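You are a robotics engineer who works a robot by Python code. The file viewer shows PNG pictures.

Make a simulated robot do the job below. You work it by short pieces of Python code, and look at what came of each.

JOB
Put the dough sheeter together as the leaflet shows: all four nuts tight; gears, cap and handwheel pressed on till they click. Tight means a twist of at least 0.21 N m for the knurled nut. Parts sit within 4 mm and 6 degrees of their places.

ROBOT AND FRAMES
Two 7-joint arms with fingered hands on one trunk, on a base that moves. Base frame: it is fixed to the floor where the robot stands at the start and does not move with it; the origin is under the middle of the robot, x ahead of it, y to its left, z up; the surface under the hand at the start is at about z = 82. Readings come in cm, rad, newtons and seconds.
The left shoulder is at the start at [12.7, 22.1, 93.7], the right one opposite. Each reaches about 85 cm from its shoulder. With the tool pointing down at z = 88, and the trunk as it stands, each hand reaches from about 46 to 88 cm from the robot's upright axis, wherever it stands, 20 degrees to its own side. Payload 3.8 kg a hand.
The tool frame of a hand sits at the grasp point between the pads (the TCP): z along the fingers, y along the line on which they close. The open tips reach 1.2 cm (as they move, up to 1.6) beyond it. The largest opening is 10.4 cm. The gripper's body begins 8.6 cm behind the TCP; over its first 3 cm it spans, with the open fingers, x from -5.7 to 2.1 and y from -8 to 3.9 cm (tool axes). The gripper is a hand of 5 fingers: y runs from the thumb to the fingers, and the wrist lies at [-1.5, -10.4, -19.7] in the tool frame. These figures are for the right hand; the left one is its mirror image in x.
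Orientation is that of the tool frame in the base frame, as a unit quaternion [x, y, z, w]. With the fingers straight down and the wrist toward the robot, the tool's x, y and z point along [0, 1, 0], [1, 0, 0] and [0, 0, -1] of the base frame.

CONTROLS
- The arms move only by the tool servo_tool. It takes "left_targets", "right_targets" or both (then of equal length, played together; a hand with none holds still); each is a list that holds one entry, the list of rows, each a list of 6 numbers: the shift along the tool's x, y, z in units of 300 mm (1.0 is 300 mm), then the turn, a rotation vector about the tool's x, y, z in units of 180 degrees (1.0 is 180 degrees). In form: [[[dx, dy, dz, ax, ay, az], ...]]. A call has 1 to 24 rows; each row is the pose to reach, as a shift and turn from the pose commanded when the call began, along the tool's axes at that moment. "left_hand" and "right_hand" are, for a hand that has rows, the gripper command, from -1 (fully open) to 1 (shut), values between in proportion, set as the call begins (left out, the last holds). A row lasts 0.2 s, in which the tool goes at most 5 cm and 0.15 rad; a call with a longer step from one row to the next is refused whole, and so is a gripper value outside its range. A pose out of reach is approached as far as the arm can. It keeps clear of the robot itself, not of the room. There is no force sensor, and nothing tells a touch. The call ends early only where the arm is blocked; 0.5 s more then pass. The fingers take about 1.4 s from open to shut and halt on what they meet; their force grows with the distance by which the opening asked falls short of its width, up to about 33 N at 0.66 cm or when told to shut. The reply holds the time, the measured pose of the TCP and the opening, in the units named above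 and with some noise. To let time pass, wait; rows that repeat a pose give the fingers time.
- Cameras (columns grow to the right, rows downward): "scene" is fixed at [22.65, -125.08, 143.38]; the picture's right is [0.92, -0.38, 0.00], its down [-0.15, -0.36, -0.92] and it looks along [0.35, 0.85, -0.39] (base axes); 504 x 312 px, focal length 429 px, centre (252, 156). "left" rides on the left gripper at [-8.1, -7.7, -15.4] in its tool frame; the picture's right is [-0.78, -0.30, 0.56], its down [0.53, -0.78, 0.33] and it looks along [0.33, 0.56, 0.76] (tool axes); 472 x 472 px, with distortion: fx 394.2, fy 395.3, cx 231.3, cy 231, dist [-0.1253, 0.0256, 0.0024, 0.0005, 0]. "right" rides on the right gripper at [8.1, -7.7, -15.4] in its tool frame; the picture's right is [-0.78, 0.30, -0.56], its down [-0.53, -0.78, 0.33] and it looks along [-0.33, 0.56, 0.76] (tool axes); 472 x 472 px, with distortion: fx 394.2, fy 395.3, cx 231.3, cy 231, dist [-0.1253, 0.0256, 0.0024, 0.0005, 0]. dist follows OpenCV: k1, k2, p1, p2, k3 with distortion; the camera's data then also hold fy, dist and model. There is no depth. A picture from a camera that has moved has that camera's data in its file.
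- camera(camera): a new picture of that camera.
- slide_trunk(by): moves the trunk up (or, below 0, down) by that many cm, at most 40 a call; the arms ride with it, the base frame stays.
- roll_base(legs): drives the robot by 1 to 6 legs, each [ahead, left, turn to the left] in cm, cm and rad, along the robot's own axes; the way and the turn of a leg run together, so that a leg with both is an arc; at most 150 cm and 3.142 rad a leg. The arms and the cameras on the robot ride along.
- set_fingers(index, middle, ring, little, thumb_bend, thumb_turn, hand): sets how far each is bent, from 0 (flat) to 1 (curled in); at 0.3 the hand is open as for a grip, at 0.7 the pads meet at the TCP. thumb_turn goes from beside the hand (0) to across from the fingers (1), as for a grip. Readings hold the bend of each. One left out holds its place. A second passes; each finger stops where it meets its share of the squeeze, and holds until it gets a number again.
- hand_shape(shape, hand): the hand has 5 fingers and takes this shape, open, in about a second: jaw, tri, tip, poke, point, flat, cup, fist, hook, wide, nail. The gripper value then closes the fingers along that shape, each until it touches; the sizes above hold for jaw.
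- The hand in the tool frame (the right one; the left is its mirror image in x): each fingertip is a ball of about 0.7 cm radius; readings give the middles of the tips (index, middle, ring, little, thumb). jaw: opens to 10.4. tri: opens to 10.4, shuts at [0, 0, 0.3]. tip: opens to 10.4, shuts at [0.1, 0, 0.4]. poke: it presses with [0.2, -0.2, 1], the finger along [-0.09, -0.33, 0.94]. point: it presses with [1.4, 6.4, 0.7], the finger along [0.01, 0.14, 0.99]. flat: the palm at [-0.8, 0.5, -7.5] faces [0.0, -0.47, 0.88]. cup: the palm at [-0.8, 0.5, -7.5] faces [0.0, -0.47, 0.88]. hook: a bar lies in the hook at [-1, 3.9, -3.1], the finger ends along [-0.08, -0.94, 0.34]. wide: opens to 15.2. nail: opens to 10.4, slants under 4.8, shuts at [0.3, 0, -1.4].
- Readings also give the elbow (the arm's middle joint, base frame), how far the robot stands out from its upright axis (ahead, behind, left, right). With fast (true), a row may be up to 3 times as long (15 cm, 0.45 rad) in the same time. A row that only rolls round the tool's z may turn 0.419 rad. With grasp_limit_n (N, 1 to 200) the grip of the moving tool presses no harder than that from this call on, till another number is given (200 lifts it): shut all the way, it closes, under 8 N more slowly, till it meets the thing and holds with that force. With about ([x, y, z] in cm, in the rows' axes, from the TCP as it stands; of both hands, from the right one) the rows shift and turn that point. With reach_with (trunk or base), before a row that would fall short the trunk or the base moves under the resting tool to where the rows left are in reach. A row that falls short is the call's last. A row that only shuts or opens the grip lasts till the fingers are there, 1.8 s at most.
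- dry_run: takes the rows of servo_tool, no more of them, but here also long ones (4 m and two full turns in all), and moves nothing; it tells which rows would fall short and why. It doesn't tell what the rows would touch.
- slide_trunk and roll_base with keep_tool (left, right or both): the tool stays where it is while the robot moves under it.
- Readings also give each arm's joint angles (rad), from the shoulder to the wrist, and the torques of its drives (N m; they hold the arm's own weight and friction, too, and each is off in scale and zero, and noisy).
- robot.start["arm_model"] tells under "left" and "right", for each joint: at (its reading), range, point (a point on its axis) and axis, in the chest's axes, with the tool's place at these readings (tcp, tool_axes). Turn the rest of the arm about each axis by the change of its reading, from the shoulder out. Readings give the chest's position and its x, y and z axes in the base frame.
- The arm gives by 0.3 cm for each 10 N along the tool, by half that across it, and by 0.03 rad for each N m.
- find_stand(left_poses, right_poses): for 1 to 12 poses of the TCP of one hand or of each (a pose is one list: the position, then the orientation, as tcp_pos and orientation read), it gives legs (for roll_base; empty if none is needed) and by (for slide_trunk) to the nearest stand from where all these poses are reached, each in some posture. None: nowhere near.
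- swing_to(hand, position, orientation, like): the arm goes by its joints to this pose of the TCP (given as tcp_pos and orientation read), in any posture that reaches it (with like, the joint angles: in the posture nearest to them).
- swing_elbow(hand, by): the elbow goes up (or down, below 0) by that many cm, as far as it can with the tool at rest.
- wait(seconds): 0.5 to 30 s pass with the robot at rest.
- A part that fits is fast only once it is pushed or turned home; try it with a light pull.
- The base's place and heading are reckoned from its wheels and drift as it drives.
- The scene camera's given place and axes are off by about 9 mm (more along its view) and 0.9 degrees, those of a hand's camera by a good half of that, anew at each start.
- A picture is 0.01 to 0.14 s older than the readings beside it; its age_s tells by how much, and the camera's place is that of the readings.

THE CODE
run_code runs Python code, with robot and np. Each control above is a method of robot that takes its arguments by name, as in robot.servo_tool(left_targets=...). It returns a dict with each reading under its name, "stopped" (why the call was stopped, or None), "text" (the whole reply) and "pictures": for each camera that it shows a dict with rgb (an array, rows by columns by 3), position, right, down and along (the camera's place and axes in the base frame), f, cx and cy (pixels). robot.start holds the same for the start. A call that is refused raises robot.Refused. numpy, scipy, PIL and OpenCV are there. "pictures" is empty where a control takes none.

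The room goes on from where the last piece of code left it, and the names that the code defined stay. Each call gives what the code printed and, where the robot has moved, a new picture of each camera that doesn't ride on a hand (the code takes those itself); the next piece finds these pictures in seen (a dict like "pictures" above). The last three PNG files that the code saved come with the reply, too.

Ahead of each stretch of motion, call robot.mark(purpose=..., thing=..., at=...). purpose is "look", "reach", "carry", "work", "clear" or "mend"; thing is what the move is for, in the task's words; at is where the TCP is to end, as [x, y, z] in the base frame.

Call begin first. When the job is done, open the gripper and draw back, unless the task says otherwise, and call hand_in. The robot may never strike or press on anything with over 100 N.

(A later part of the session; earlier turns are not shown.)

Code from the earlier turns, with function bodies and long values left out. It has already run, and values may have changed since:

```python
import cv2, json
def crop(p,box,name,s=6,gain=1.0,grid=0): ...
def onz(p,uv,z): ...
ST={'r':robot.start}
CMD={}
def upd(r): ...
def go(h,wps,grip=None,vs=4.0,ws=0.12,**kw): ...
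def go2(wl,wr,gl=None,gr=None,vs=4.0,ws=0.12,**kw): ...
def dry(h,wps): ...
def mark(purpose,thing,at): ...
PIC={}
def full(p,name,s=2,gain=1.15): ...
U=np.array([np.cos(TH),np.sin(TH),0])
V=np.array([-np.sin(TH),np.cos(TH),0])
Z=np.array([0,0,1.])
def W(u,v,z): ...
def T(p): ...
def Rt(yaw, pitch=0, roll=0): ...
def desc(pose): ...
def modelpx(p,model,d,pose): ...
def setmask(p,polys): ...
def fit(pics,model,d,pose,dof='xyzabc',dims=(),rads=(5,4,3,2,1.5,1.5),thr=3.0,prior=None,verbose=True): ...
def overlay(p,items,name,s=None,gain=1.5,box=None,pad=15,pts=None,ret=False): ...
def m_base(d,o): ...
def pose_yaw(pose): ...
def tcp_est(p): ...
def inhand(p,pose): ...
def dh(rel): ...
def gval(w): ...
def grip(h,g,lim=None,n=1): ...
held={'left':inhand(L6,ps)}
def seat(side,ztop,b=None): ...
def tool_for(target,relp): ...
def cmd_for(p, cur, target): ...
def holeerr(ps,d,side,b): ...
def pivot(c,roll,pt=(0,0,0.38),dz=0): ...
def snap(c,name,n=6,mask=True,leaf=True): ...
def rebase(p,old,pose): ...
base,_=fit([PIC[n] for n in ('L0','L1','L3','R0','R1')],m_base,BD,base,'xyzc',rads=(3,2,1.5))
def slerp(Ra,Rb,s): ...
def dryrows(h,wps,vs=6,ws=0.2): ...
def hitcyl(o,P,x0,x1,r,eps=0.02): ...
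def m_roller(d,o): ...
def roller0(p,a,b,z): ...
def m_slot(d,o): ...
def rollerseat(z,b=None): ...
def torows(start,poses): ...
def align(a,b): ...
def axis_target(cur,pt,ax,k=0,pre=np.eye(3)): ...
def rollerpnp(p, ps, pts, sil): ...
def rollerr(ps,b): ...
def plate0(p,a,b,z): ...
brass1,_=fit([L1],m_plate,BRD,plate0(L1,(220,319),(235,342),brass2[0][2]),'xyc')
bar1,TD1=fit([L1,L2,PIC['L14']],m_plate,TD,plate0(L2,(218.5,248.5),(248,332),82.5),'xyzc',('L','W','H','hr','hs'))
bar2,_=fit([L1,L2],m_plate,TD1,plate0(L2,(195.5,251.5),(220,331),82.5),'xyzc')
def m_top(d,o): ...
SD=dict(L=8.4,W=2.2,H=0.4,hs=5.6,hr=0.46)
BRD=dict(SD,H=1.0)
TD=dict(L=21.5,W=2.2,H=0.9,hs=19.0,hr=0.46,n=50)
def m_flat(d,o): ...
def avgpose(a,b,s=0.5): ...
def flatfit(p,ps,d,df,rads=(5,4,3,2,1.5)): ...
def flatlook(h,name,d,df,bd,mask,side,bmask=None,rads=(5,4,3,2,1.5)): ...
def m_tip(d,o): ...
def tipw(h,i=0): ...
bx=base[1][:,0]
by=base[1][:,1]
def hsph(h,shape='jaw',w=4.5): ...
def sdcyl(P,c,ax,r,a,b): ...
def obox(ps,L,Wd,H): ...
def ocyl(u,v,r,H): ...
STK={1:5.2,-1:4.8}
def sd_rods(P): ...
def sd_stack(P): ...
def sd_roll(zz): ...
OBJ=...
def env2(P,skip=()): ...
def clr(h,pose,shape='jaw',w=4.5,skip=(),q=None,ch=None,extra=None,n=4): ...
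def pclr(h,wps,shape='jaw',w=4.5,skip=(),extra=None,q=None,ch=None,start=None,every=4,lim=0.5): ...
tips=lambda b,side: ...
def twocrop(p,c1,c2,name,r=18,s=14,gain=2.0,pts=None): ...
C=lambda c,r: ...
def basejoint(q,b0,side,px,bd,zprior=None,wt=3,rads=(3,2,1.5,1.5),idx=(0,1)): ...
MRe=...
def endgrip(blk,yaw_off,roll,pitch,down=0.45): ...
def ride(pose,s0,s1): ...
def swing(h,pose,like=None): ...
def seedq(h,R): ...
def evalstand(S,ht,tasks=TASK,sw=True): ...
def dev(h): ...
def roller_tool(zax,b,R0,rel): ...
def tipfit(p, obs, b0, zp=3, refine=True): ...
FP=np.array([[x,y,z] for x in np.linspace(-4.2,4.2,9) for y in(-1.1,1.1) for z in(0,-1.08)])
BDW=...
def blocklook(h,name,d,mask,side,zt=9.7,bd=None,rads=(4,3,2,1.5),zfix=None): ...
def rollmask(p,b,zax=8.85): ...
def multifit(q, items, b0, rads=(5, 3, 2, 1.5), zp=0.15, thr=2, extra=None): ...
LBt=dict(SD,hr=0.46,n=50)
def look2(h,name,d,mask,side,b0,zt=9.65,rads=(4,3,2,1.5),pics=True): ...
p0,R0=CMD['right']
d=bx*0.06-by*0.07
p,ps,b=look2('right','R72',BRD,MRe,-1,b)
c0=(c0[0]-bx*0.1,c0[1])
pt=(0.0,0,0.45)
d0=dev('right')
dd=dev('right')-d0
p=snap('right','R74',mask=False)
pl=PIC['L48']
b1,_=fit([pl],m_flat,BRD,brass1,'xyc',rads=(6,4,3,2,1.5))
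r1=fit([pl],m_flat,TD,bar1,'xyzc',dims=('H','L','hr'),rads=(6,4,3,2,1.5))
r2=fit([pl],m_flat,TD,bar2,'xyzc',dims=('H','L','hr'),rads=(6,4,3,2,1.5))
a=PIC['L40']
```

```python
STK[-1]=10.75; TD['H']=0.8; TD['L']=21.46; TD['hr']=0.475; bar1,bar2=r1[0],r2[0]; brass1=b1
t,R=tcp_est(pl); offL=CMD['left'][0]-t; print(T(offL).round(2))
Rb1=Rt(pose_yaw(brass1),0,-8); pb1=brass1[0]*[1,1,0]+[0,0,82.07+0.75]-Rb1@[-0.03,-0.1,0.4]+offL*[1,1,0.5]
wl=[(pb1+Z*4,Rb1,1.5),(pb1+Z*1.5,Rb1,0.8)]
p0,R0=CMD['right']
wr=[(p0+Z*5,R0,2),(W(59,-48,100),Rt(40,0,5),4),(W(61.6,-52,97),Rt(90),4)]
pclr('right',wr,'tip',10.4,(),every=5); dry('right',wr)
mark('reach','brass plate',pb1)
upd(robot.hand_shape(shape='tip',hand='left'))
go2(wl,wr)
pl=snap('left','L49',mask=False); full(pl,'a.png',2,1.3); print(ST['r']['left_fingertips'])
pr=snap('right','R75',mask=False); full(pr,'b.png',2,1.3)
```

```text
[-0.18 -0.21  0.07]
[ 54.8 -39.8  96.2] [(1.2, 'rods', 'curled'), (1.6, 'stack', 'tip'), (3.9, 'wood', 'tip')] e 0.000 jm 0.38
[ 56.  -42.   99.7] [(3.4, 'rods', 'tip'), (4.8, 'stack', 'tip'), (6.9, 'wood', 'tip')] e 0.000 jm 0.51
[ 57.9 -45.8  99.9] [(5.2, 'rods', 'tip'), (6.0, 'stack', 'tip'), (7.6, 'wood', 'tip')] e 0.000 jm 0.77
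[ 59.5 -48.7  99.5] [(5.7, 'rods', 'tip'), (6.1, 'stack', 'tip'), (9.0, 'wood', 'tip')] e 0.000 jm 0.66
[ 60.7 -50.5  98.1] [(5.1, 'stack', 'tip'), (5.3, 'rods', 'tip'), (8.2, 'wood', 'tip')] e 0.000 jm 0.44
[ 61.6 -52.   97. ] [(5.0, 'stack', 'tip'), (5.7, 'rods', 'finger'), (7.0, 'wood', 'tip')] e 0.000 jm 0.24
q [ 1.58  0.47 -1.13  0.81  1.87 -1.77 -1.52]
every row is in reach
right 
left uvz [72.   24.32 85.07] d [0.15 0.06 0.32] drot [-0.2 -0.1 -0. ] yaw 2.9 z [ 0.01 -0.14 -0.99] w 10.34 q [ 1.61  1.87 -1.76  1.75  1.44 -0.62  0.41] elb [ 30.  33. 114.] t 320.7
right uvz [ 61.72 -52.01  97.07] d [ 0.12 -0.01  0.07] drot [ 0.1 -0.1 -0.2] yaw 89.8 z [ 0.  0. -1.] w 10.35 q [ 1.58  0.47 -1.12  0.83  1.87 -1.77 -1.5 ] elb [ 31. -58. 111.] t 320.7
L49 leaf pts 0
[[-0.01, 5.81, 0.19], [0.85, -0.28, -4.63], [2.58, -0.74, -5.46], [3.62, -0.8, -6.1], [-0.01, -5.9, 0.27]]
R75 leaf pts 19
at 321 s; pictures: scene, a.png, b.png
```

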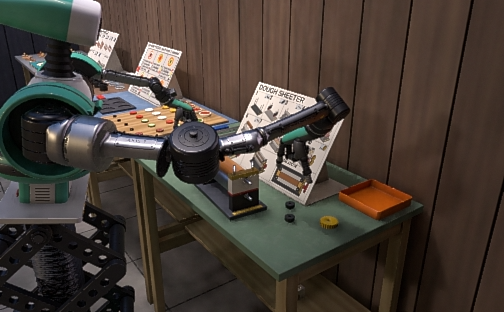

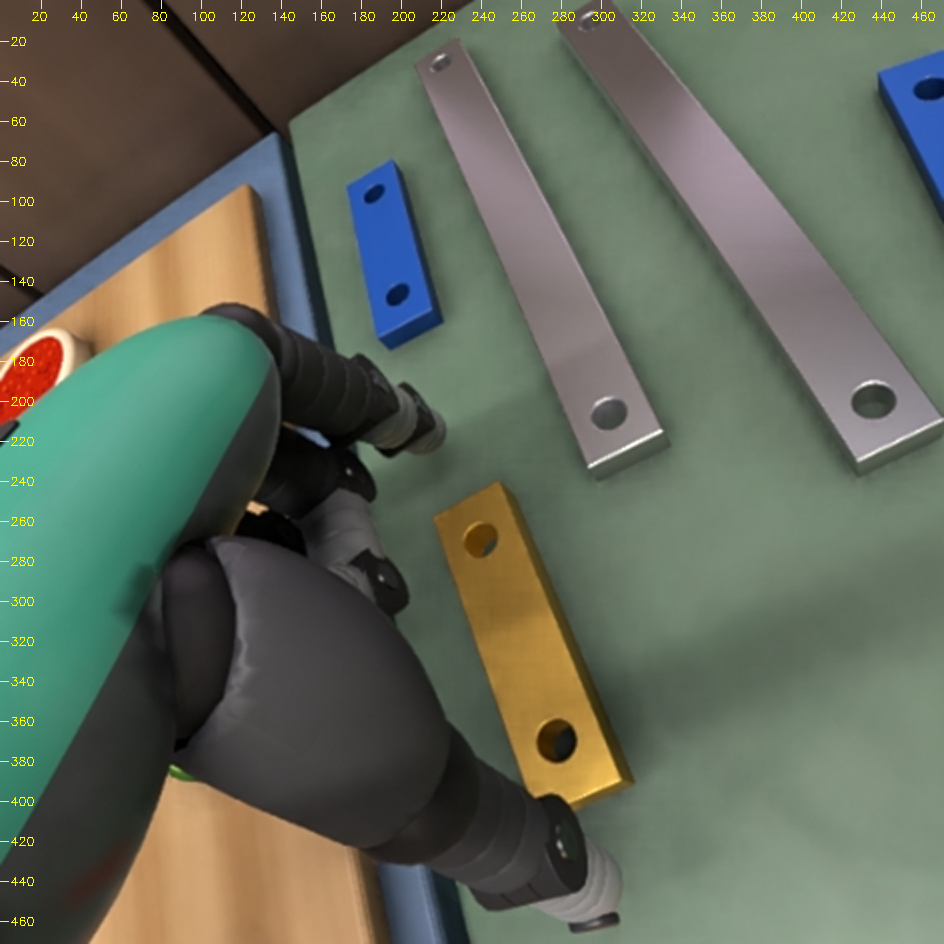

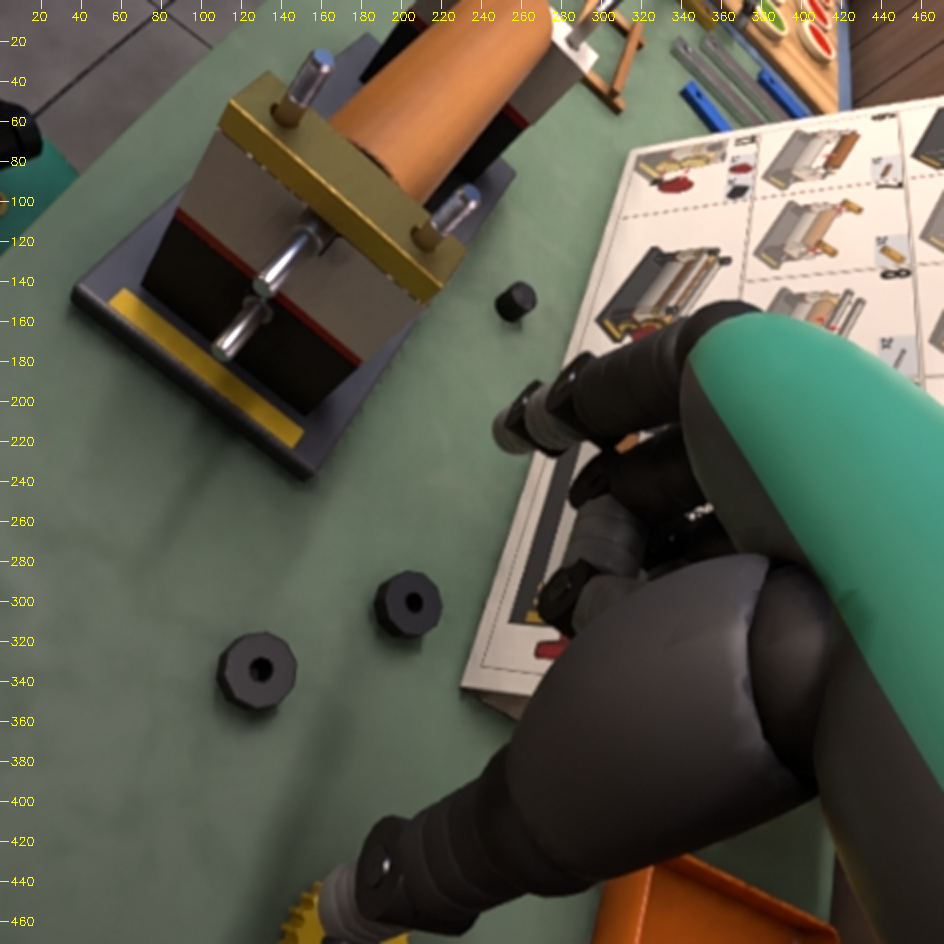

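```python
MLe=[[(471-x,y) for x,y in MRe[0]]]
pl=PIC['L49']; setmask(pl,[[(221,365),(286,395),(316,425),(316,472),(221,472)]])
b1,_=fit([pl],m_flat,BRD,brass1,'xyzc',rads=(5,3,2,1.5))
t,R=tcp_est(pl); offL=CMD['left'][0]-t; print(T(offL).round(2))
pb1=b1[0]-Z*(1.08-0.72)-Rb1@[-0.03,-0.1,0.4]+offL; print(T(pb1))
go('left',[(pb1,Rb1,0.5)])
grip('left',1,15)
pl=snap('left','L50',mask=False); setmask(pl,MLe); ps,_=fit([pl],m_flat,BRD,b1,'xyzabc',rads=(6,4,3,2,1.5),prior=[1,1,1,.1,.1,.1]); held['left']=inhand(pl,ps); print(dh(held['left']))
overlay(pl,[(m_flat,BRD,ps)],'a.png',gain=1.3)
OBJ.pop('brass1',None)
tg=tool_for(seat(1,13.42+1.08+2.2),held['left'])
wl=[(pb1+Z*1.2,Rb1,0.5),(pb1+Z*6-V*2-U*1,Rb1,2),(W(63,2,99),slerp(Rb1,tg[1],0.5),4),(tg[0]+Z*0.8+V*4,tg[1],4),(tg[0],tg[1],1.5)]
q=pclr('left',wl,'tip',8.4,('table',),every=7,extra=held['left'][0]+FP@held['left'][1].T); dry('left',wl)
```

```text
uvz [72.01 24.26 83.05] yaw 2.81 zaxis [0. 0. 1.] {} n 268 med 0.33 sd [0.008 0.008 0.02  0.001]
[-0.15 -0.07 -0.27]
[71.94790252 24.2863088  82.81373634]
left uvz [72.1  24.56 82.93] d [0.15 0.27 0.12] drot [-0.2 -0.1 -0. ] yaw 2.9 z [ 0.01 -0.14 -0.99] w 10.34 q [ 1.59  1.84 -1.8   1.72  1.44 -0.56  0.42] elb [ 31.  33. 114.] t 322.0
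left uvz [72.12 24.45 83.01] d [0.17 0.16 0.2 ] drot [-0.2 -0.2  0. ] yaw 2.9 z [ 0.01 -0.14 -0.99] w 8.6 q [ 1.59  1.84 -1.8   1.72  1.44 -0.56  0.42] elb [ 31.  33. 114.] t 322.7
[[0.0, 4.73, 0.45], [0.85, -0.28, -4.63], [2.58, -0.74, -5.46], [3.62, -0.8, -6.1], [0.04, -5.25, 0.21]] [0.38, 0.93, 0.95, 0.96, 0.36, 0.98]
L50 leaf pts 0
uvz [71.85 24.3  82.92] yaw 2.23 zaxis [-0.034  0.035  0.999] {} n 255 med 0.15 sd [0.009 0.011 0.029 0.004 0.005 0.002]
pos [-0.07 -0.22  0.13] x [-0.016  0.999 -0.03 ] z [-0.105 -0.031 -0.994]
[71.9 24.3 83.2] [(2.1, 'bar2', 'part'), (7.8, 'bar1', 'part'), (17.1, 'nutD', 'tip')] e 0.000 jm 0.72
[68.7 16.5 91.7] [(7.6, 'bar1', 'part'), (8.0, 'bar2', 'part'), (15.0, 'wheel', 'tip')] e 0.000 jm 0.44
[60.7 -5.5 99.8] [(12.4, 'leaflet', 'tip'), (14.0, 'rods', 'part'), (14.3, 'stack', 'part')] e 0.000 jm 0.06
[ 57.2 -20.8 100.3] [(2.3, 'rods', 'part'), (4.6, 'wood', 'part'), (5.9, 'stack', 'part')] e 0.000 jm 0.21
q [ 1.77  0.89 -1.4   2.3   1.11 -1.67  1.66]
every row is in reach
left
at 323 s; pictures: scene, a.png
```

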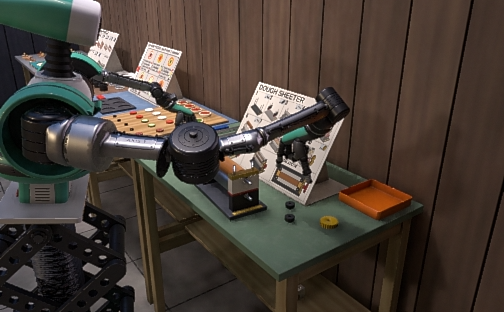

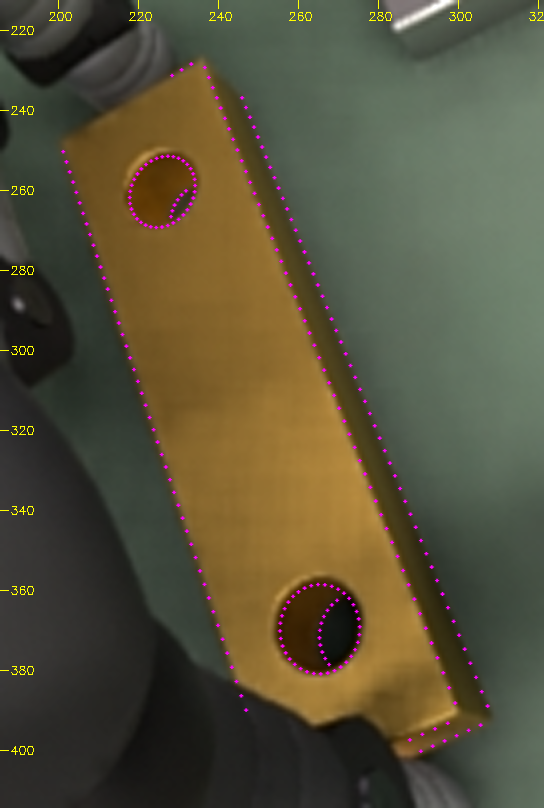

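```python
mark('carry','brass plate',tg[0]-Z*5.5)
go('left',[(pb1+Z*0.15,Rb1,0.06),(pb1+Z*2.0,Rb1,0.5)])
print(ST['r']['left_fingertips'],ST['r']['left_bend'])
pl=snap('left','L51',mask=False); setmask(pl,MLe); t,R=tcp_est(pl)
ps,_=fit([pl],m_flat,BRD,(t+R@held['left'][0],R@held['left'][1]),'xyzabc',rads=(6,4,3,2,1.5),prior=[1,1,1,.1,.1,.1]); held['left']=inhand(pl,ps); print(dh(held['left']))
overlay(pl,[(m_flat,BRD,ps)],'a.png',gain=1.3,box=(150,180,350,472),s=3)
```

```text
left uvz [72.11 24.35 84.91] d [0.16 0.06 0.1 ] drot [-0.2 -0.1 -0. ] yaw 2.9 z [ 0.01 -0.14 -0.99] w 7.75 q [ 1.6   1.86 -1.75  1.74  1.44 -0.62  0.41] elb [ 30.  33. 114.] t 324.5
[[-0.03, 4.58, 0.38], [0.87, -0.16, -5.85], [2.54, -0.58, -6.47], [3.69, -0.66, -6.99], [-0.04, -4.78, 0.32]] [0.41, 1.0, 1.0, 1.0, 0.39, 0.99]
L51 leaf pts 0
uvz [71.98 24.31 84.58] yaw 2.26 zaxis [-0.027  0.035  0.999] {} n 256 med 0.17 sd [0.01  0.012 0.032 0.004 0.006 0.002]
pos [ 0.   -0.08  0.25] x [-0.014  1.    -0.023] z [-0.105 -0.024 -0.994]
at 324 s; pictures: scene, a.png
```

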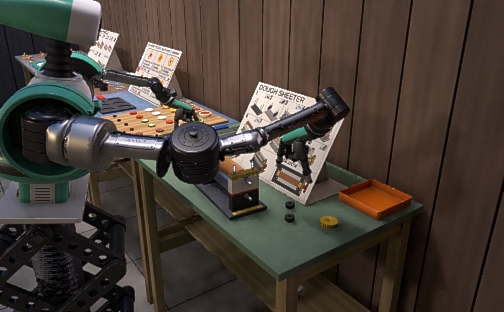

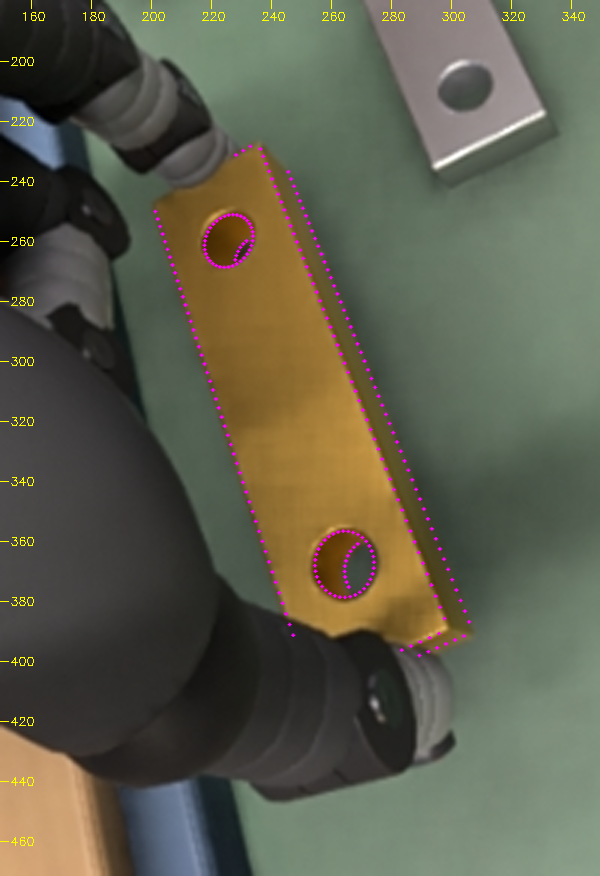

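```python
p50=PIC['L50']; fr,_=fit([p50],m_flat,BRD,b1,'xyzabc',rads=(6,4,3,2,1.5),thr=2,prior=[1,1,1,.05,.05,.05]); tr,_=fit([p50],m_flat,BRD,(b1[0]*[1,1,0]+[0,0,83.08],b1[1]),'xyc',rads=(4,3,2,1.5),thr=2)
BIAS=(fr[1].T@(tr[0]-fr[0]),fr[1].T@tr[1]); unb=lambda ps:(ps[0]+ps[1]@BIAS[0],ps[1]@BIAS[1]); print(BIAS[0].round(2))
tg=tool_for(seat(1,13.42+1.08+2.2),unb(held['left']))
wl=[(pb1+Z*6-V*2-U*1,Rb1,2),(W(64,2,99),slerp(Rb1,tg[1],0.5),4),(tg[0]+Z*0.8+V*4,tg[1],4),(tg[0],tg[1],1.5)]
go('left',wl)
p,ps,b=look2('left','L52',BRD,MLe,1,(W(56.15,-30.3,83.48),base[1])); print(holeerr(unb(ps),BRD,1,b),desc(unb(ps)))
```

```text
uvz [71.84 24.3  82.92] yaw 2.23 zaxis [-0.034  0.035  0.999] {} n 257 med 0.16 sd [0.009 0.011 0.03  0.004 0.005 0.002]
uvz [71.82 24.23 83.08] yaw 2.84 zaxis [0. 0. 1.] {} n 255 med 0.42 sd [0.006 0.003 0.001]
[-0.02 -0.07  0.16]
left uvz [ 57.28 -20.67 100.53] d [0.16 0.13 0.28] drot [-0.3 -0.1 -0. ] yaw -6.1 z [-0.01 -0.15 -0.99] w 7.75 q [ 1.78  0.94 -1.42  2.35  1.06 -1.61  1.68] elb [ 51.  17. 115.] t 328.7
L52 leaf pts 26
uvz [ 57.17 -20.74 100.41] yaw -6.58 zaxis [-0.009  0.026  1.   ] {} n 259 med 0.19 sd [0.01  0.01  0.03  0.004 0.005 0.002]
 in hand pos [-0.08 -0.13  0.08] x [-0.007  1.    -0.002] z [-0.122 -0.002 -0.993] shift 0.20
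uvz [ 56.12 -30.4   83.59] yaw -6.37 zaxis [0. 0. 1.] n [61, 68] med 0.23
[[-0.012  0.176  2.354]
 [-0.012  0.197  2.289]]
[[-0.071  0.175  2.425]
 [-0.07   0.134  2.541]] uvz [ 57.14 -20.81 100.57] yaw -5.95 zaxis [ 0.019 -0.014  1.   ]
at 329 s; pictures: scene, a.png, b.png
```

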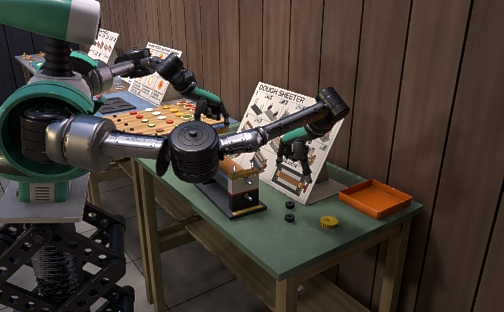

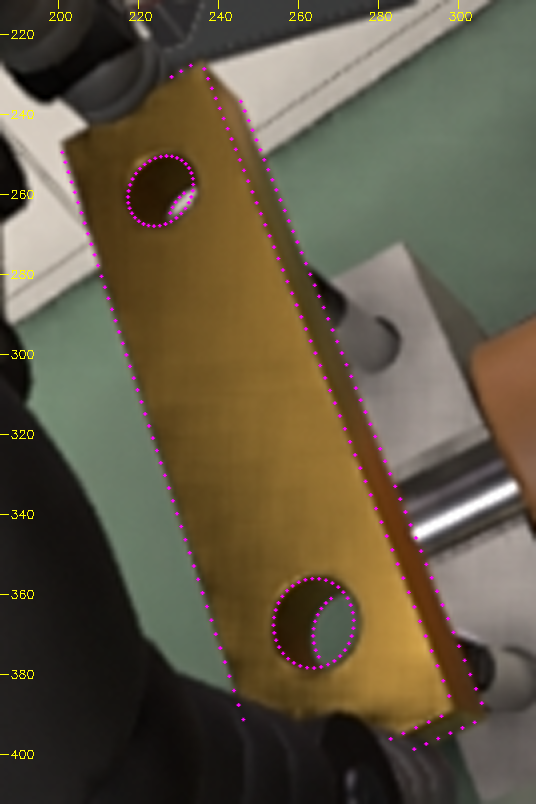

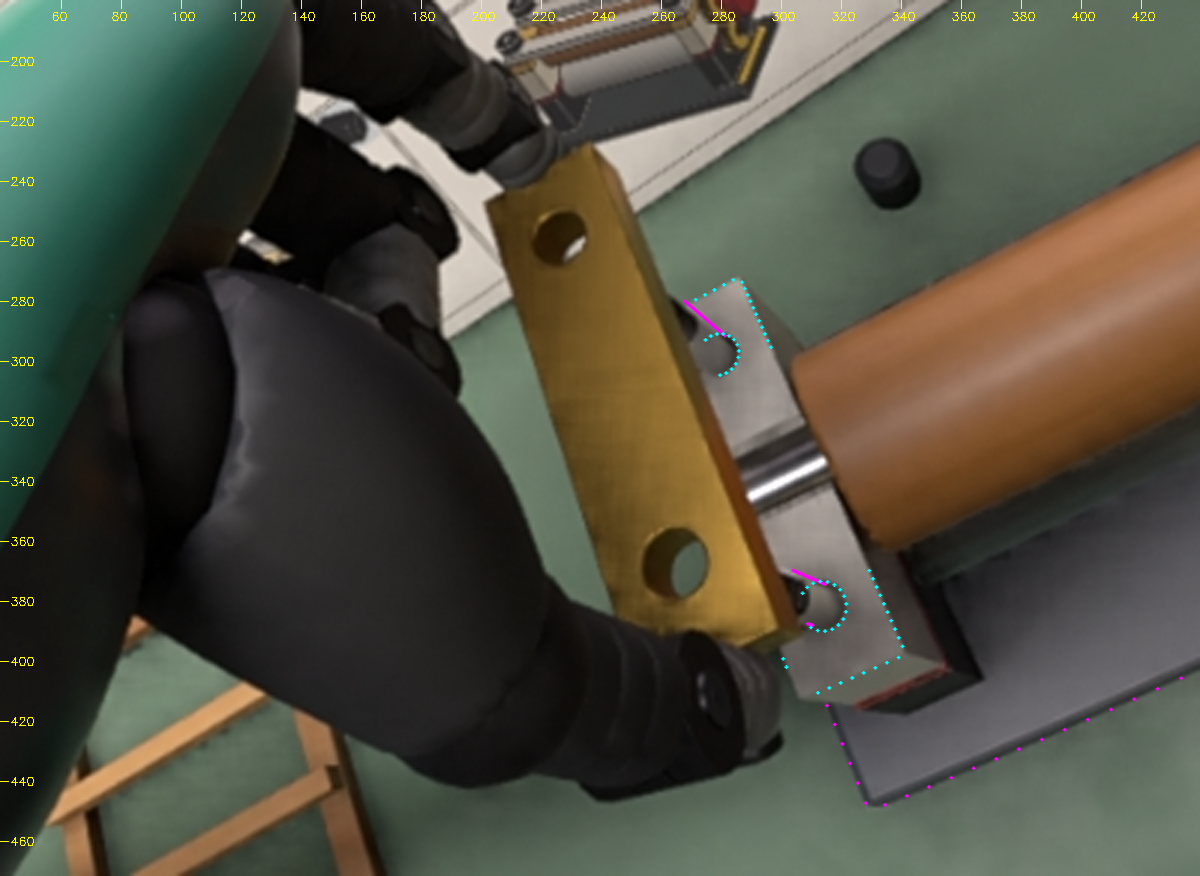

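```python
c=cmd_for(p,avgpose(ps,unb(ps),0.5),seat(1,13.42+1.08+0.25,b))
go('left',[(c[0]+Z*0.6,c[1],0.8),(c[0],c[1],0.4)])
p,ps,b=look2('left','L53',BRD,MLe,1,b); print(holeerr(unb(ps),BRD,1,b))
twocrop(p,(227,260),(265,368),'c.png',gain=2.5,pts=np.vstack([C(t,0.29) for t in tips(b,1)]))
```

```text
left uvz [ 57.1  -20.79  98.17] d [-0.04  0.19  0.07] drot [-0.3  0.   0.2] yaw -6.1 z [-0.   -0.14 -0.99] w 7.75 q [ 1.73  0.93 -1.46  2.36  0.99 -1.6   1.7 ] elb [ 52.  17. 115.] t 330.4
L53 leaf pts 23
uvz [ 56.97 -20.93  98.11] yaw -6.45 zaxis [-0.011  0.017  1.   ] {} n 258 med 0.15 sd [0.01  0.01  0.029 0.004 0.005 0.002]
 in hand pos [-0.08 -0.13  0.08] x [-0.006  1.     0.001] z [-0.123  0.    -0.992] shift 0.01
uvz [ 55.99 -30.42  83.51] yaw -6.18 zaxis [0. 0. 1.] n [39, 22] med 0.07
[[-0.037  0.012  0.132]
 [-0.036  0.038  0.062]]
[[-0.096  0.01   0.203]
 [-0.094 -0.027  0.313]]
at 330 s; pictures: scene, a.png, b.png, c.png
```

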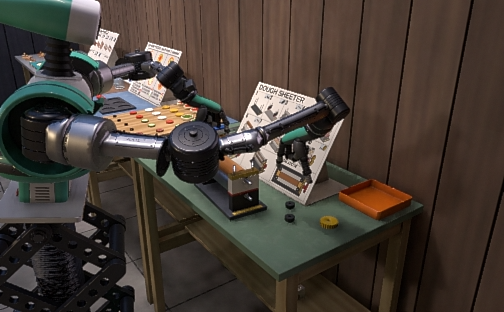

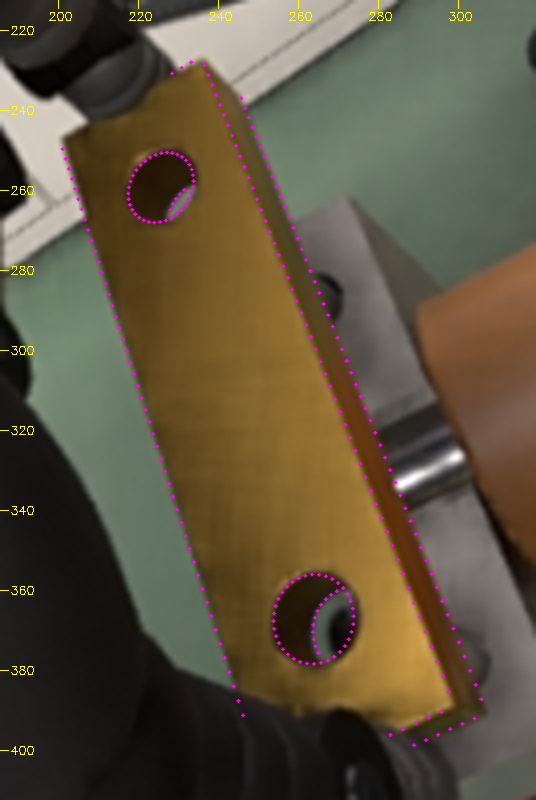

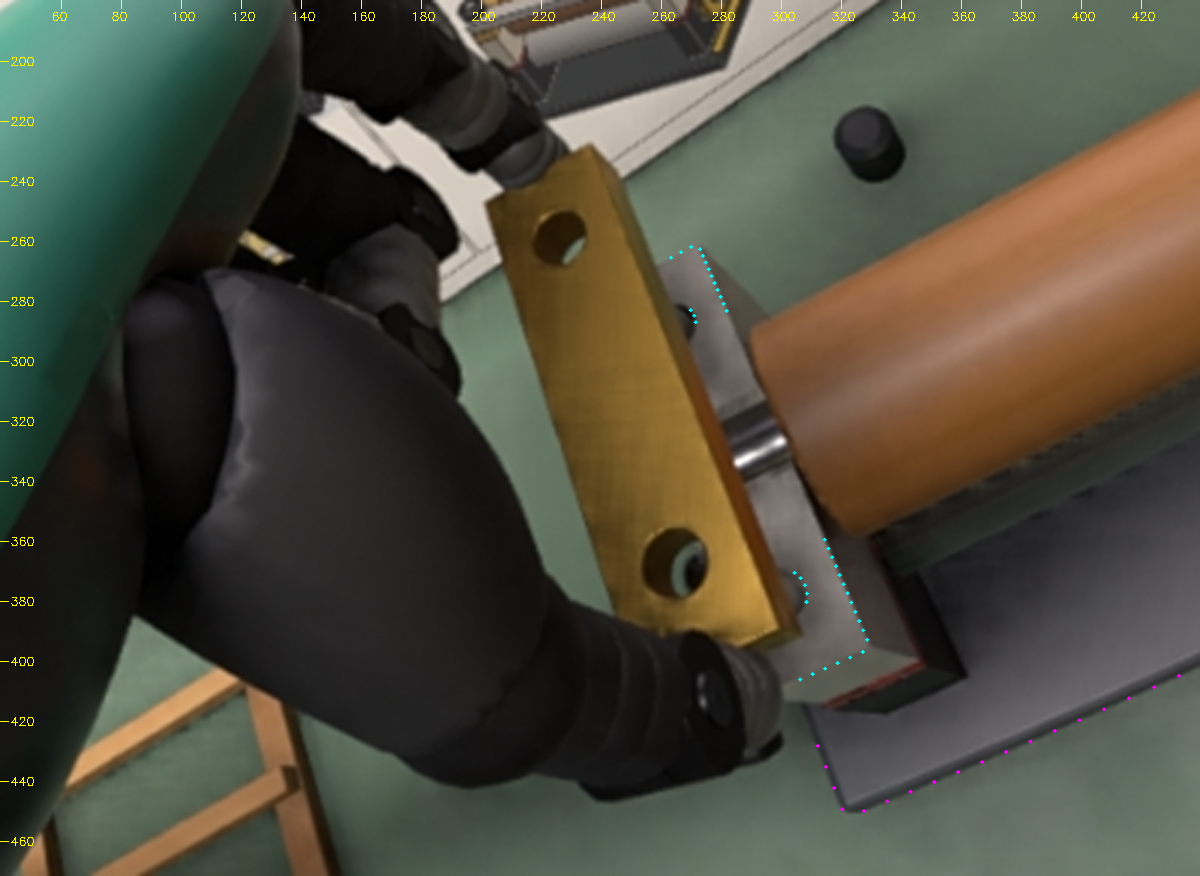

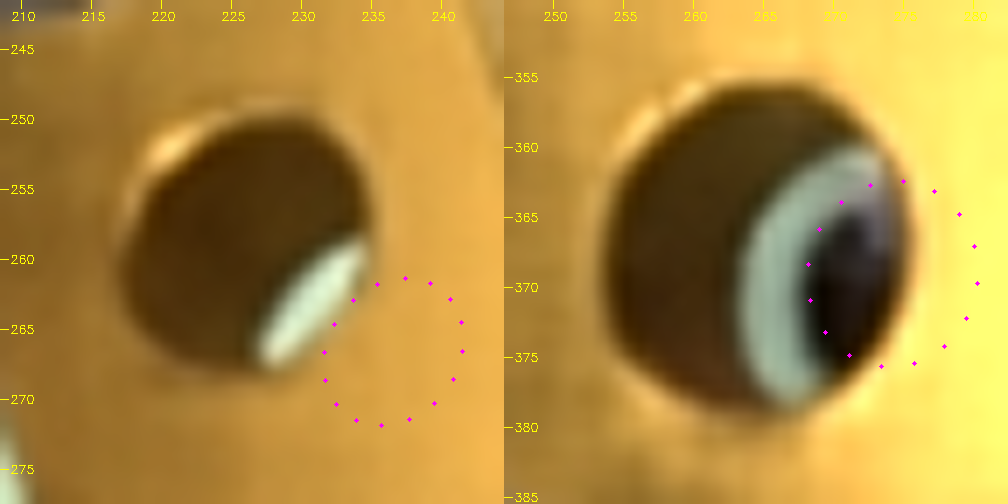

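```python
p0,R0=CMD['left']; d0=dev('left')
go('left',[(p0-Z*2.25,R0,0.32)]); print((dev('left')-d0).round(2))
p,ps,b=look2('left','L54',BRD,MLe,1,b)
```

```text
left uvz [ 57.4  -20.74  96.04] d [0.26 0.23 0.19] drot [-0.3  0.   0.2] yaw -6.1 z [-0.   -0.14 -0.99] w 7.74 q [ 1.69  0.94 -1.49  2.37  0.93 -1.57  1.71] elb [ 51.  17. 114.] t 332.3
[0.3  0.04 0.12]
L54 leaf pts 20
uvz [ 57.03 -20.79  96.05] yaw -6.30 zaxis [-0.002  0.027  1.   ] {} n 249 med 0.14 sd [0.011 0.01  0.03  0.004 0.006 0.002]
 in hand pos [-0.07 -0.14  0.1 ] x [-0.002  1.     0.007] z [-0.112  0.007 -0.994] shift 0.02
uvz [ 55.87 -30.48  83.93] yaw -6.22 zaxis [0. 0. 1.] n [28, 19] med 0.07
[[ 0.101  0.225 -2.364]
 [ 0.101  0.233 -2.389]]
at 332 s; pictures: scene, a.png, b.png
```

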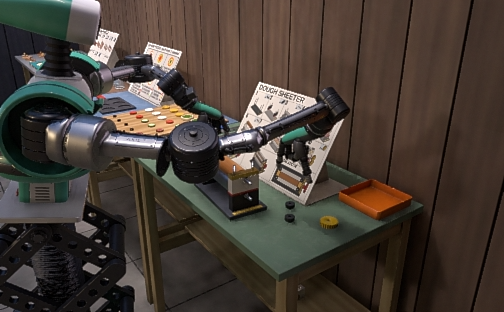

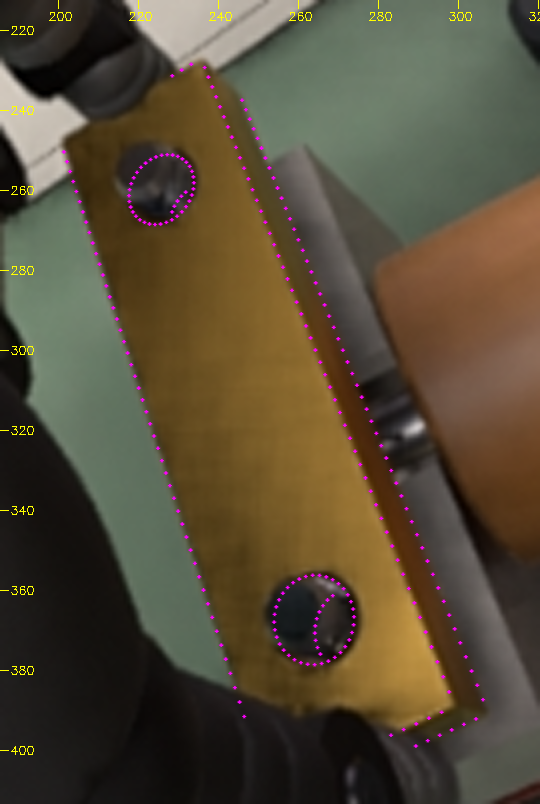

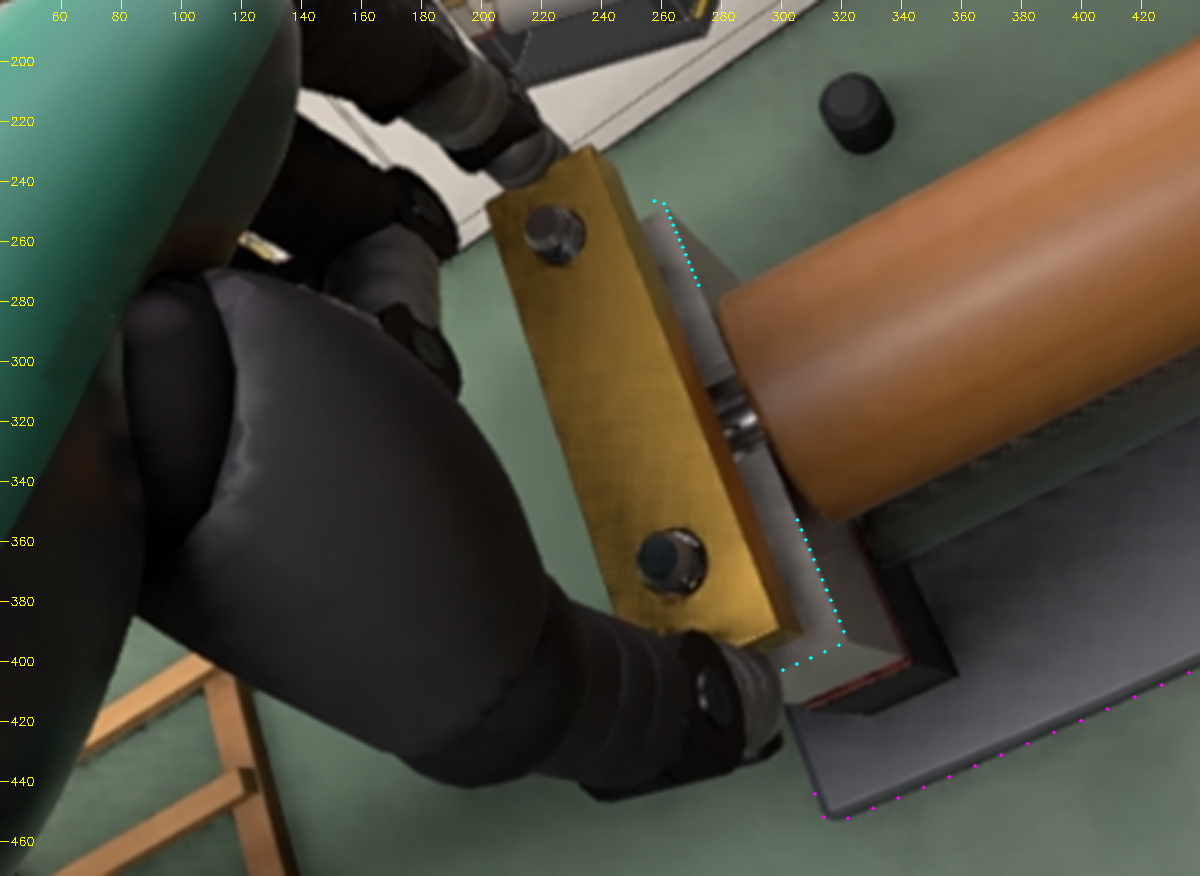

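```python
c0=CMD['left']; c0=(c0[0]-bx*0.05-by*0.05,c0[1]); pt=(0.0,0,0.35); d0=dev('left')
go('left',[pivot(c0,0,pt,-0.5)+(0.25,),pivot(c0,-4,pt,-1.0)+(0.5,),pivot(c0,-8,pt,-1.5)+(0.5,),pivot(c0,-8,pt,-1.8)+(0.3,)],ws=0.06); print((dev('left')-d0).round(2))
mark('clear','brass plate',CMD['left'][0]+Z*6)
grip('left',-1,200)
p=snap('left','L55',mask=False); crop(p,(130,200,370,472),'a.png',4,1.4,grid=10)
STK[1]=10.75
pl=PIC['L49']; SB=dict(SD,H=0.7)
bl2=plate0(pl,(187,96.5),(198.5,147),82.8); bl2,_=fit([pl],m_top,SB,bl2,'xyzc'); 
bl1=plate0(PIC['L42'],(134.5,102.5),(146,157),82.8); print(desc(bl1))
OBJ['blue1']=obox(bl1,8.4,2.2,0.8); OBJ['blue2']=obox(bl2,8.4,2.2,0.8); OBJ['bar1']=obox(bar1,21.5,2.2,0.8); OBJ['bar2']=obox(bar2,21.5,2.2,0.8)
Rk=Rt(pose_yaw(bar1)+90); pk=bar1[0]-Rk@[-0.25,0,0]; pk[2]=81.25
p0,R0=CMD['left']
wl=[(p0+Z*5,R0,2),(W(64,-6,100),Rt(20,0,-4),4),(W(76,9,94),Rt(65),4),(pk+Z*5,Rk,3)]
q=pclr('left',wl+[(pk,Rk)],'nail',3.3,('table','bar1'),every=6); dry('left',wl+[(pk,Rk)])
```

```text
left uvz [ 57.02 -20.84  94.23] d [-0.06  0.13  0.19] drot [0.2 0.  0. ] yaw -6.2 z [-0.02 -0.27 -0.96] w 7.77 q [ 1.61  1.04 -1.52  2.42  0.82 -1.4   1.78] elb [ 50.  20. 113.] t 334.3
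[-0.32 -0.1  -0.  ]
left uvz [ 56.99 -21.01  94.21] d [-0.1  -0.04  0.17] drot [ 0.2  0.2 -0.2] yaw -6.4 z [-0.02 -0.27 -0.96] w 9.85 q [ 1.61  1.04 -1.52  2.42  0.82 -1.4   1.78] elb [ 50.  20. 112.] t 336.0
[[-0.03, 5.78, 0.14], [0.96, -0.35, -4.63], [2.43, -0.76, -5.58], [3.61, -0.67, -6.34], [0.03, -5.89, 0.23]] [0.31, 0.93, 0.95, 0.97, 0.3, 0.97]
L55 leaf pts 21
uvz [87.71 24.51 82.86] yaw -3.18 zaxis [0. 0. 1.] {} n 110 med 0.15 sd [0.051 0.026 0.044 0.002]
uvz [78.66  8.33 82.8 ] yaw -14.04 zaxis [0. 0. 1.]
[ 57.1 -21.   95.7] [(-0.5, 'rods', 'tip'), (2.1, 'stack', 'tip'), (2.7, 'wood', 'tip')] e 0.000 jm 0.10
[ 61.  -12.4  99.6] [(8.5, 'rods', 'tip'), (9.2, 'stack', 'tip'), (10.2, 'wood', 'tip')] e 0.000 jm 0.13
[67.6 -1.5 98.2] [(10.0, 'leaflet', 'finger'), (15.4, 'wheel', 'tip'), (15.7, 'wedge', 'tip')] e 0.000 jm 0.23
[74.8  7.5 94.6] [(6.2, 'leaflet', 'cam'), (11.4, 'wedge', 'cam'), (11.6, 'wheel', 'tip')] e 0.000 jm 0.18
[81.6 13.3 87.5] [(5.8, 'blue1', 'tip'), (6.2, 'bar2', 'tip'), (6.5, 'leaflet', 'wrist')] e 0.000 jm 0.25
[82.8 14.2 81.2] [(0.3, 'bar2', 'finger'), (2.0, 'blue1', 'thumb'), (4.7, 'blue2', 'finger')] e 0.000 jm 0.37
q [ 1.47  0.87 -1.58  0.98  0.98 -1.64  2.09]
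every row is in reach
left
at 336 s; pictures: scene, a.png
```

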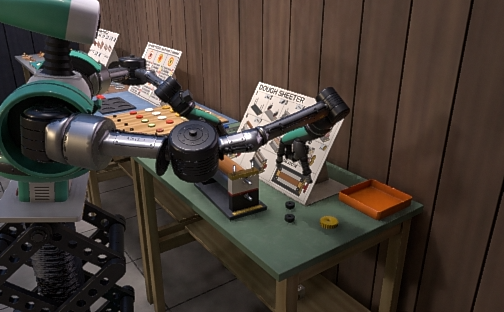

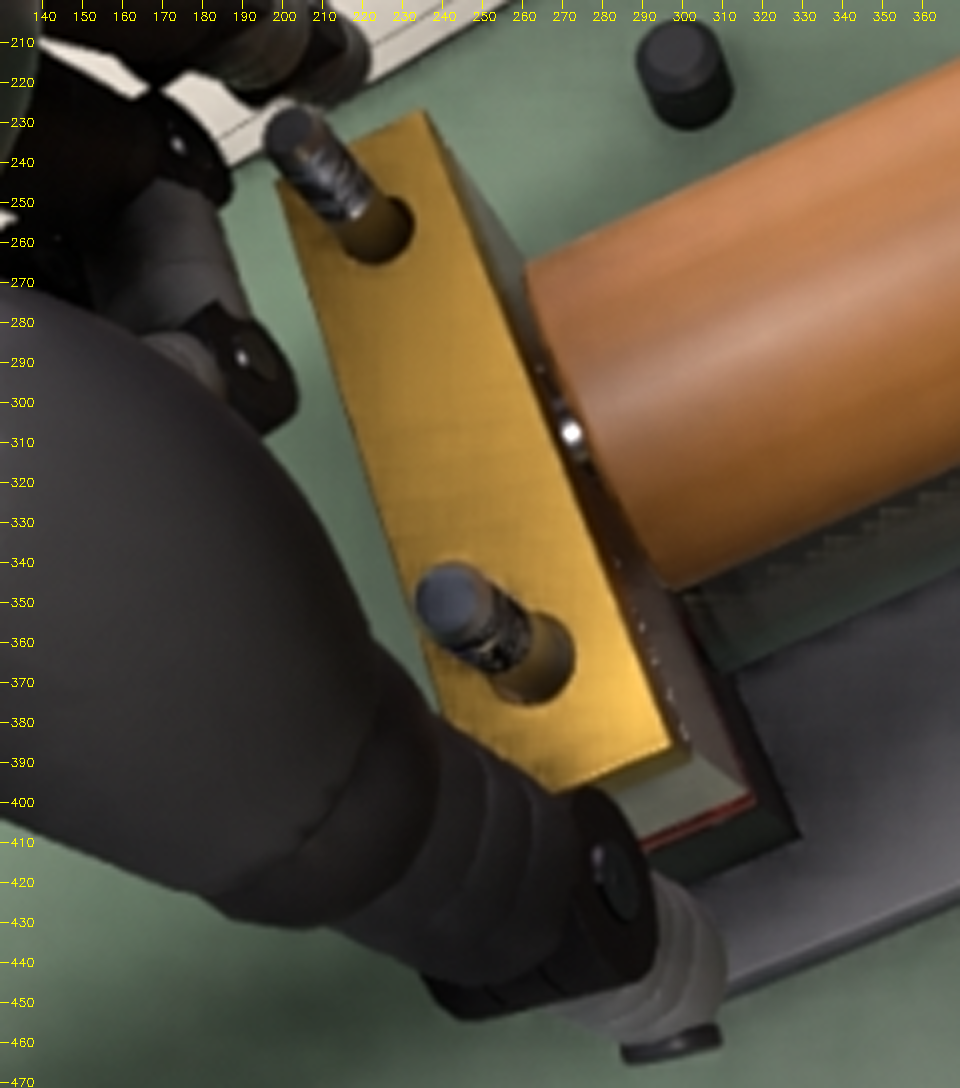

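```python
mark('reach','tie bar',pk)
upd(robot.hand_shape(shape='nail',hand='left'))
go('left',wl[:1]+[(p0+Z*5.5+V*3+U*1.4,slerp(R0,wl[1][1],0.2),4)],quiet=True)
go('left',wl[1:],grip=gval(3.3))
print(ST['r']['left_fingertips'])
p=snap('left','L56',mask=False); full(p,'a.png',2,1.3)
```

```text
left uvz [82.68 14.15 86.28] d [-0.08 -0.05  0.03] drot [-0.3  0.3 -0.1] yaw 89.7 z [-0.01 -0.   -1.  ] w 3.34 q [ 1.57  0.92 -1.57  1.06  0.99 -1.74  2.06] elb [ 51.  16. 111.] t 341.8
[[-0.17, 2.37, -1.32], [0.96, -0.35, -4.63], [2.51, -0.73, -5.57], [3.56, -0.83, -6.24], [-0.07, -2.49, -1.51]]
L56 leaf pts 0
at 342 s; pictures: scene, a.png
```

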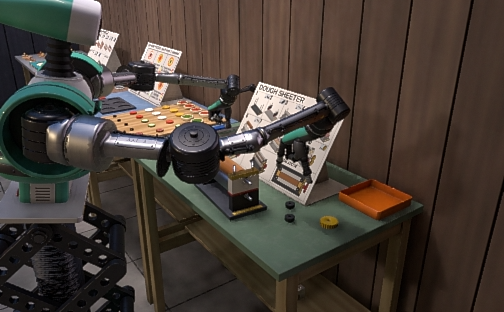

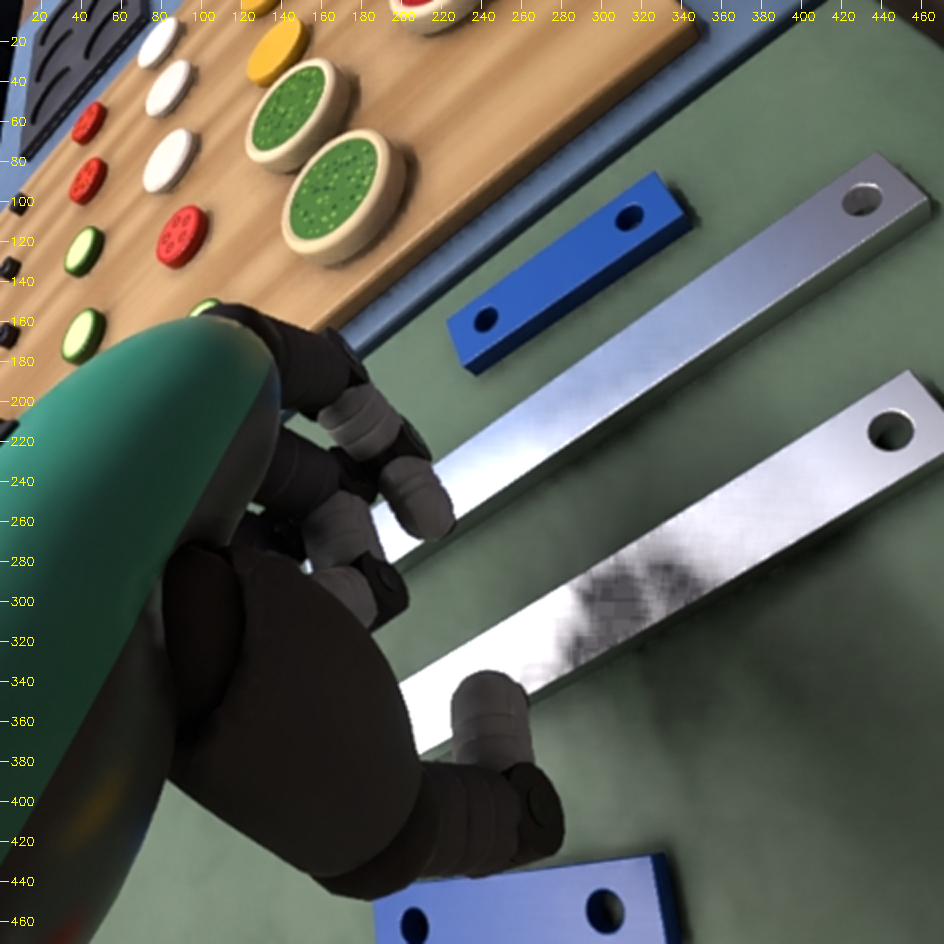

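```python
MLb=[[(0,212),(30,183),(105,150),(165,162),(205,205),(230,258),(222,272),(205,285),(206,303),(188,318),(205,345),(212,378),(224,378),(223,345),(240,333),(262,340),(268,378),(284,400),(280,428),(225,442),(180,452),(86,392),(45,472),(0,472)]]
p=PIC['L56']; setmask(p,MLb)
r1,_=fit([p],m_flat,TD,bar1,'xyzc',rads=(8,5,3,2,1.5)); r2,_=fit([p],m_flat,TD,bar2,'xyzc',rads=(8,5,3,2,1.5)); bl2,_=fit([p],m_flat,SB,bl2,'xyzc',rads=(8,5,3,2,1.5))
overlay(p,[(m_flat,TD,r1),(m_flat,TD,r2),(m_flat,SB,bl2)],'a.png',gain=1.1,box=(150,60,472,400),s=3)
t,R=tcp_est(p); offL=CMD['left'][0]-t; print(T(offL).round(2))
```

```text
uvz [82.96 14.26 82.51] yaw -0.28 zaxis [0. 0. 1.] {} n 237 med 0.11 sd [0.006 0.015 0.035 0.   ]
uvz [86.43 20.91 81.56] yaw -0.69 zaxis [0. 0. 1.] {} n 265 med 0.14 sd [0.013 0.038 0.049 0.001]
uvz [87.64 24.49 82.88] yaw -3.22 zaxis [0. 0. 1.] {} n 262 med 0.13 sd [0.009 0.021 0.023 0.001]
[ 0.04  0.18 -0.14]
at 342 s; pictures: a.png
```

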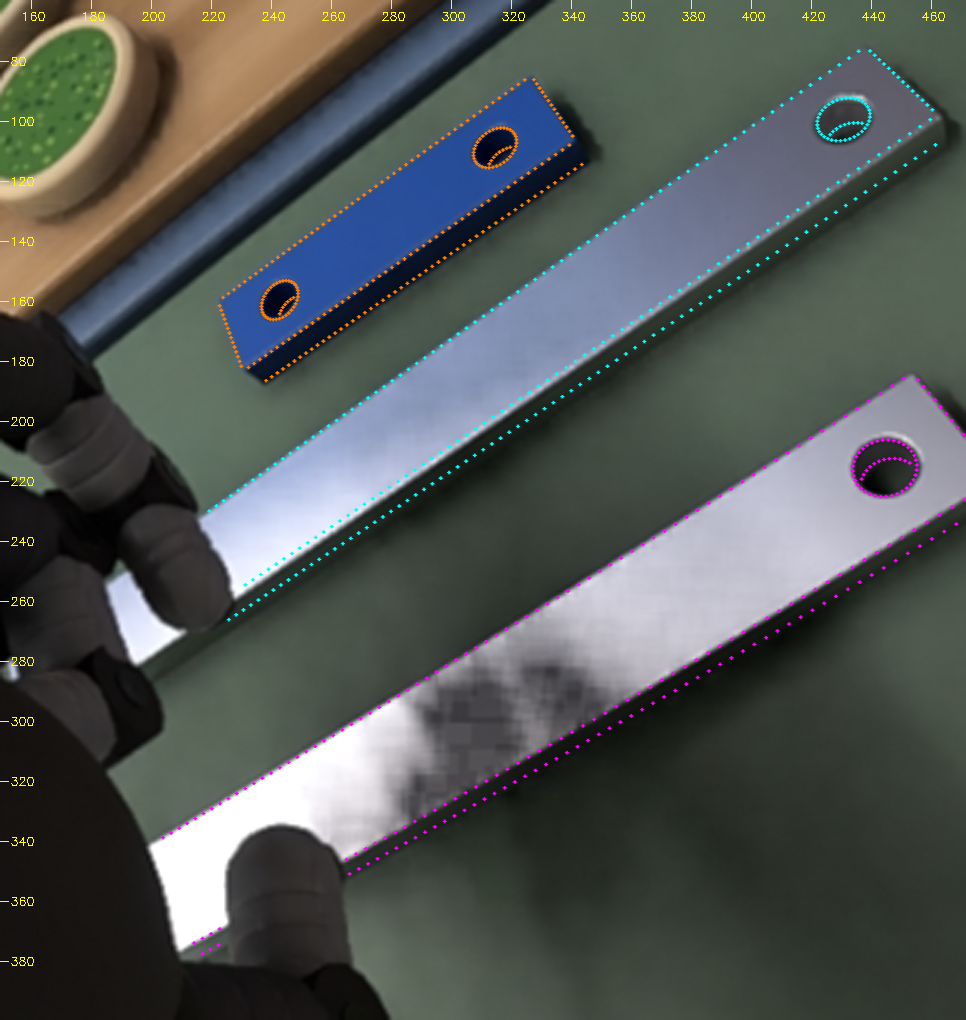

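```python
for k in ('L48','L49'): PIC[k]['mask']=np.zeros((472,472),np.uint8)
ps,dd=fit([PIC[k] for k in('L48','L49','L56')],m_top,TD,bar1,'xyzc',dims=('W','L','hr','hs'),rads=(4,3,2,1.5))
ps2,dd2=fit([PIC[k] for k in('L48','L49','L56')],m_top,TD,bar2,'xyzc',dims=('W','L','hr','hs'),rads=(3,3,2,1.5))
for k in ('L48','L49','L56'):
    fit([PIC[k]],m_top,dd,ps,'xyc',dims=('W',),rads=(3,2,1.5))
crop(PIC['L49'],(400,170,472,250),'a.png',12,1.3,grid=5)
```

```text
uvz [82.97 14.08 82.99] yaw -0.33 zaxis [0. 0. 1.] {'W': 2.136, 'L': 21.351, 'hr': 0.485, 'hs': 18.94} n 340 med 0.14 sd [0.007 0.003 0.007 0.    0.005 0.021 0.005 0.013]
uvz [86.02 19.82 82.99] yaw -0.52 zaxis [0. 0. 1.] {'W': 2.155, 'L': 21.345, 'hr': 0.478, 'hs': 18.956} n 372 med 0.16 sd [0.006 0.005 0.009 0.    0.006 0.013 0.006 0.017]
uvz [82.93 14.23 82.99] yaw -0.30 zaxis [0. 0. 1.] {'W': 2.132} n 157 med 0.16 sd [0.008 0.005 0.001 0.009]
uvz [82.97 14.08 82.99] yaw -0.34 zaxis [0. 0. 1.] {'W': 2.131} n 148 med 0.12 sd [0.006 0.003 0.001 0.006]
uvz [82.96 14.07 82.99] yaw -0.29 zaxis [0. 0. 1.] {'W': 2.143} n 89 med 0.07 sd [0.008 0.004 0.001 0.006]
at 342 s; pictures: a.png
```

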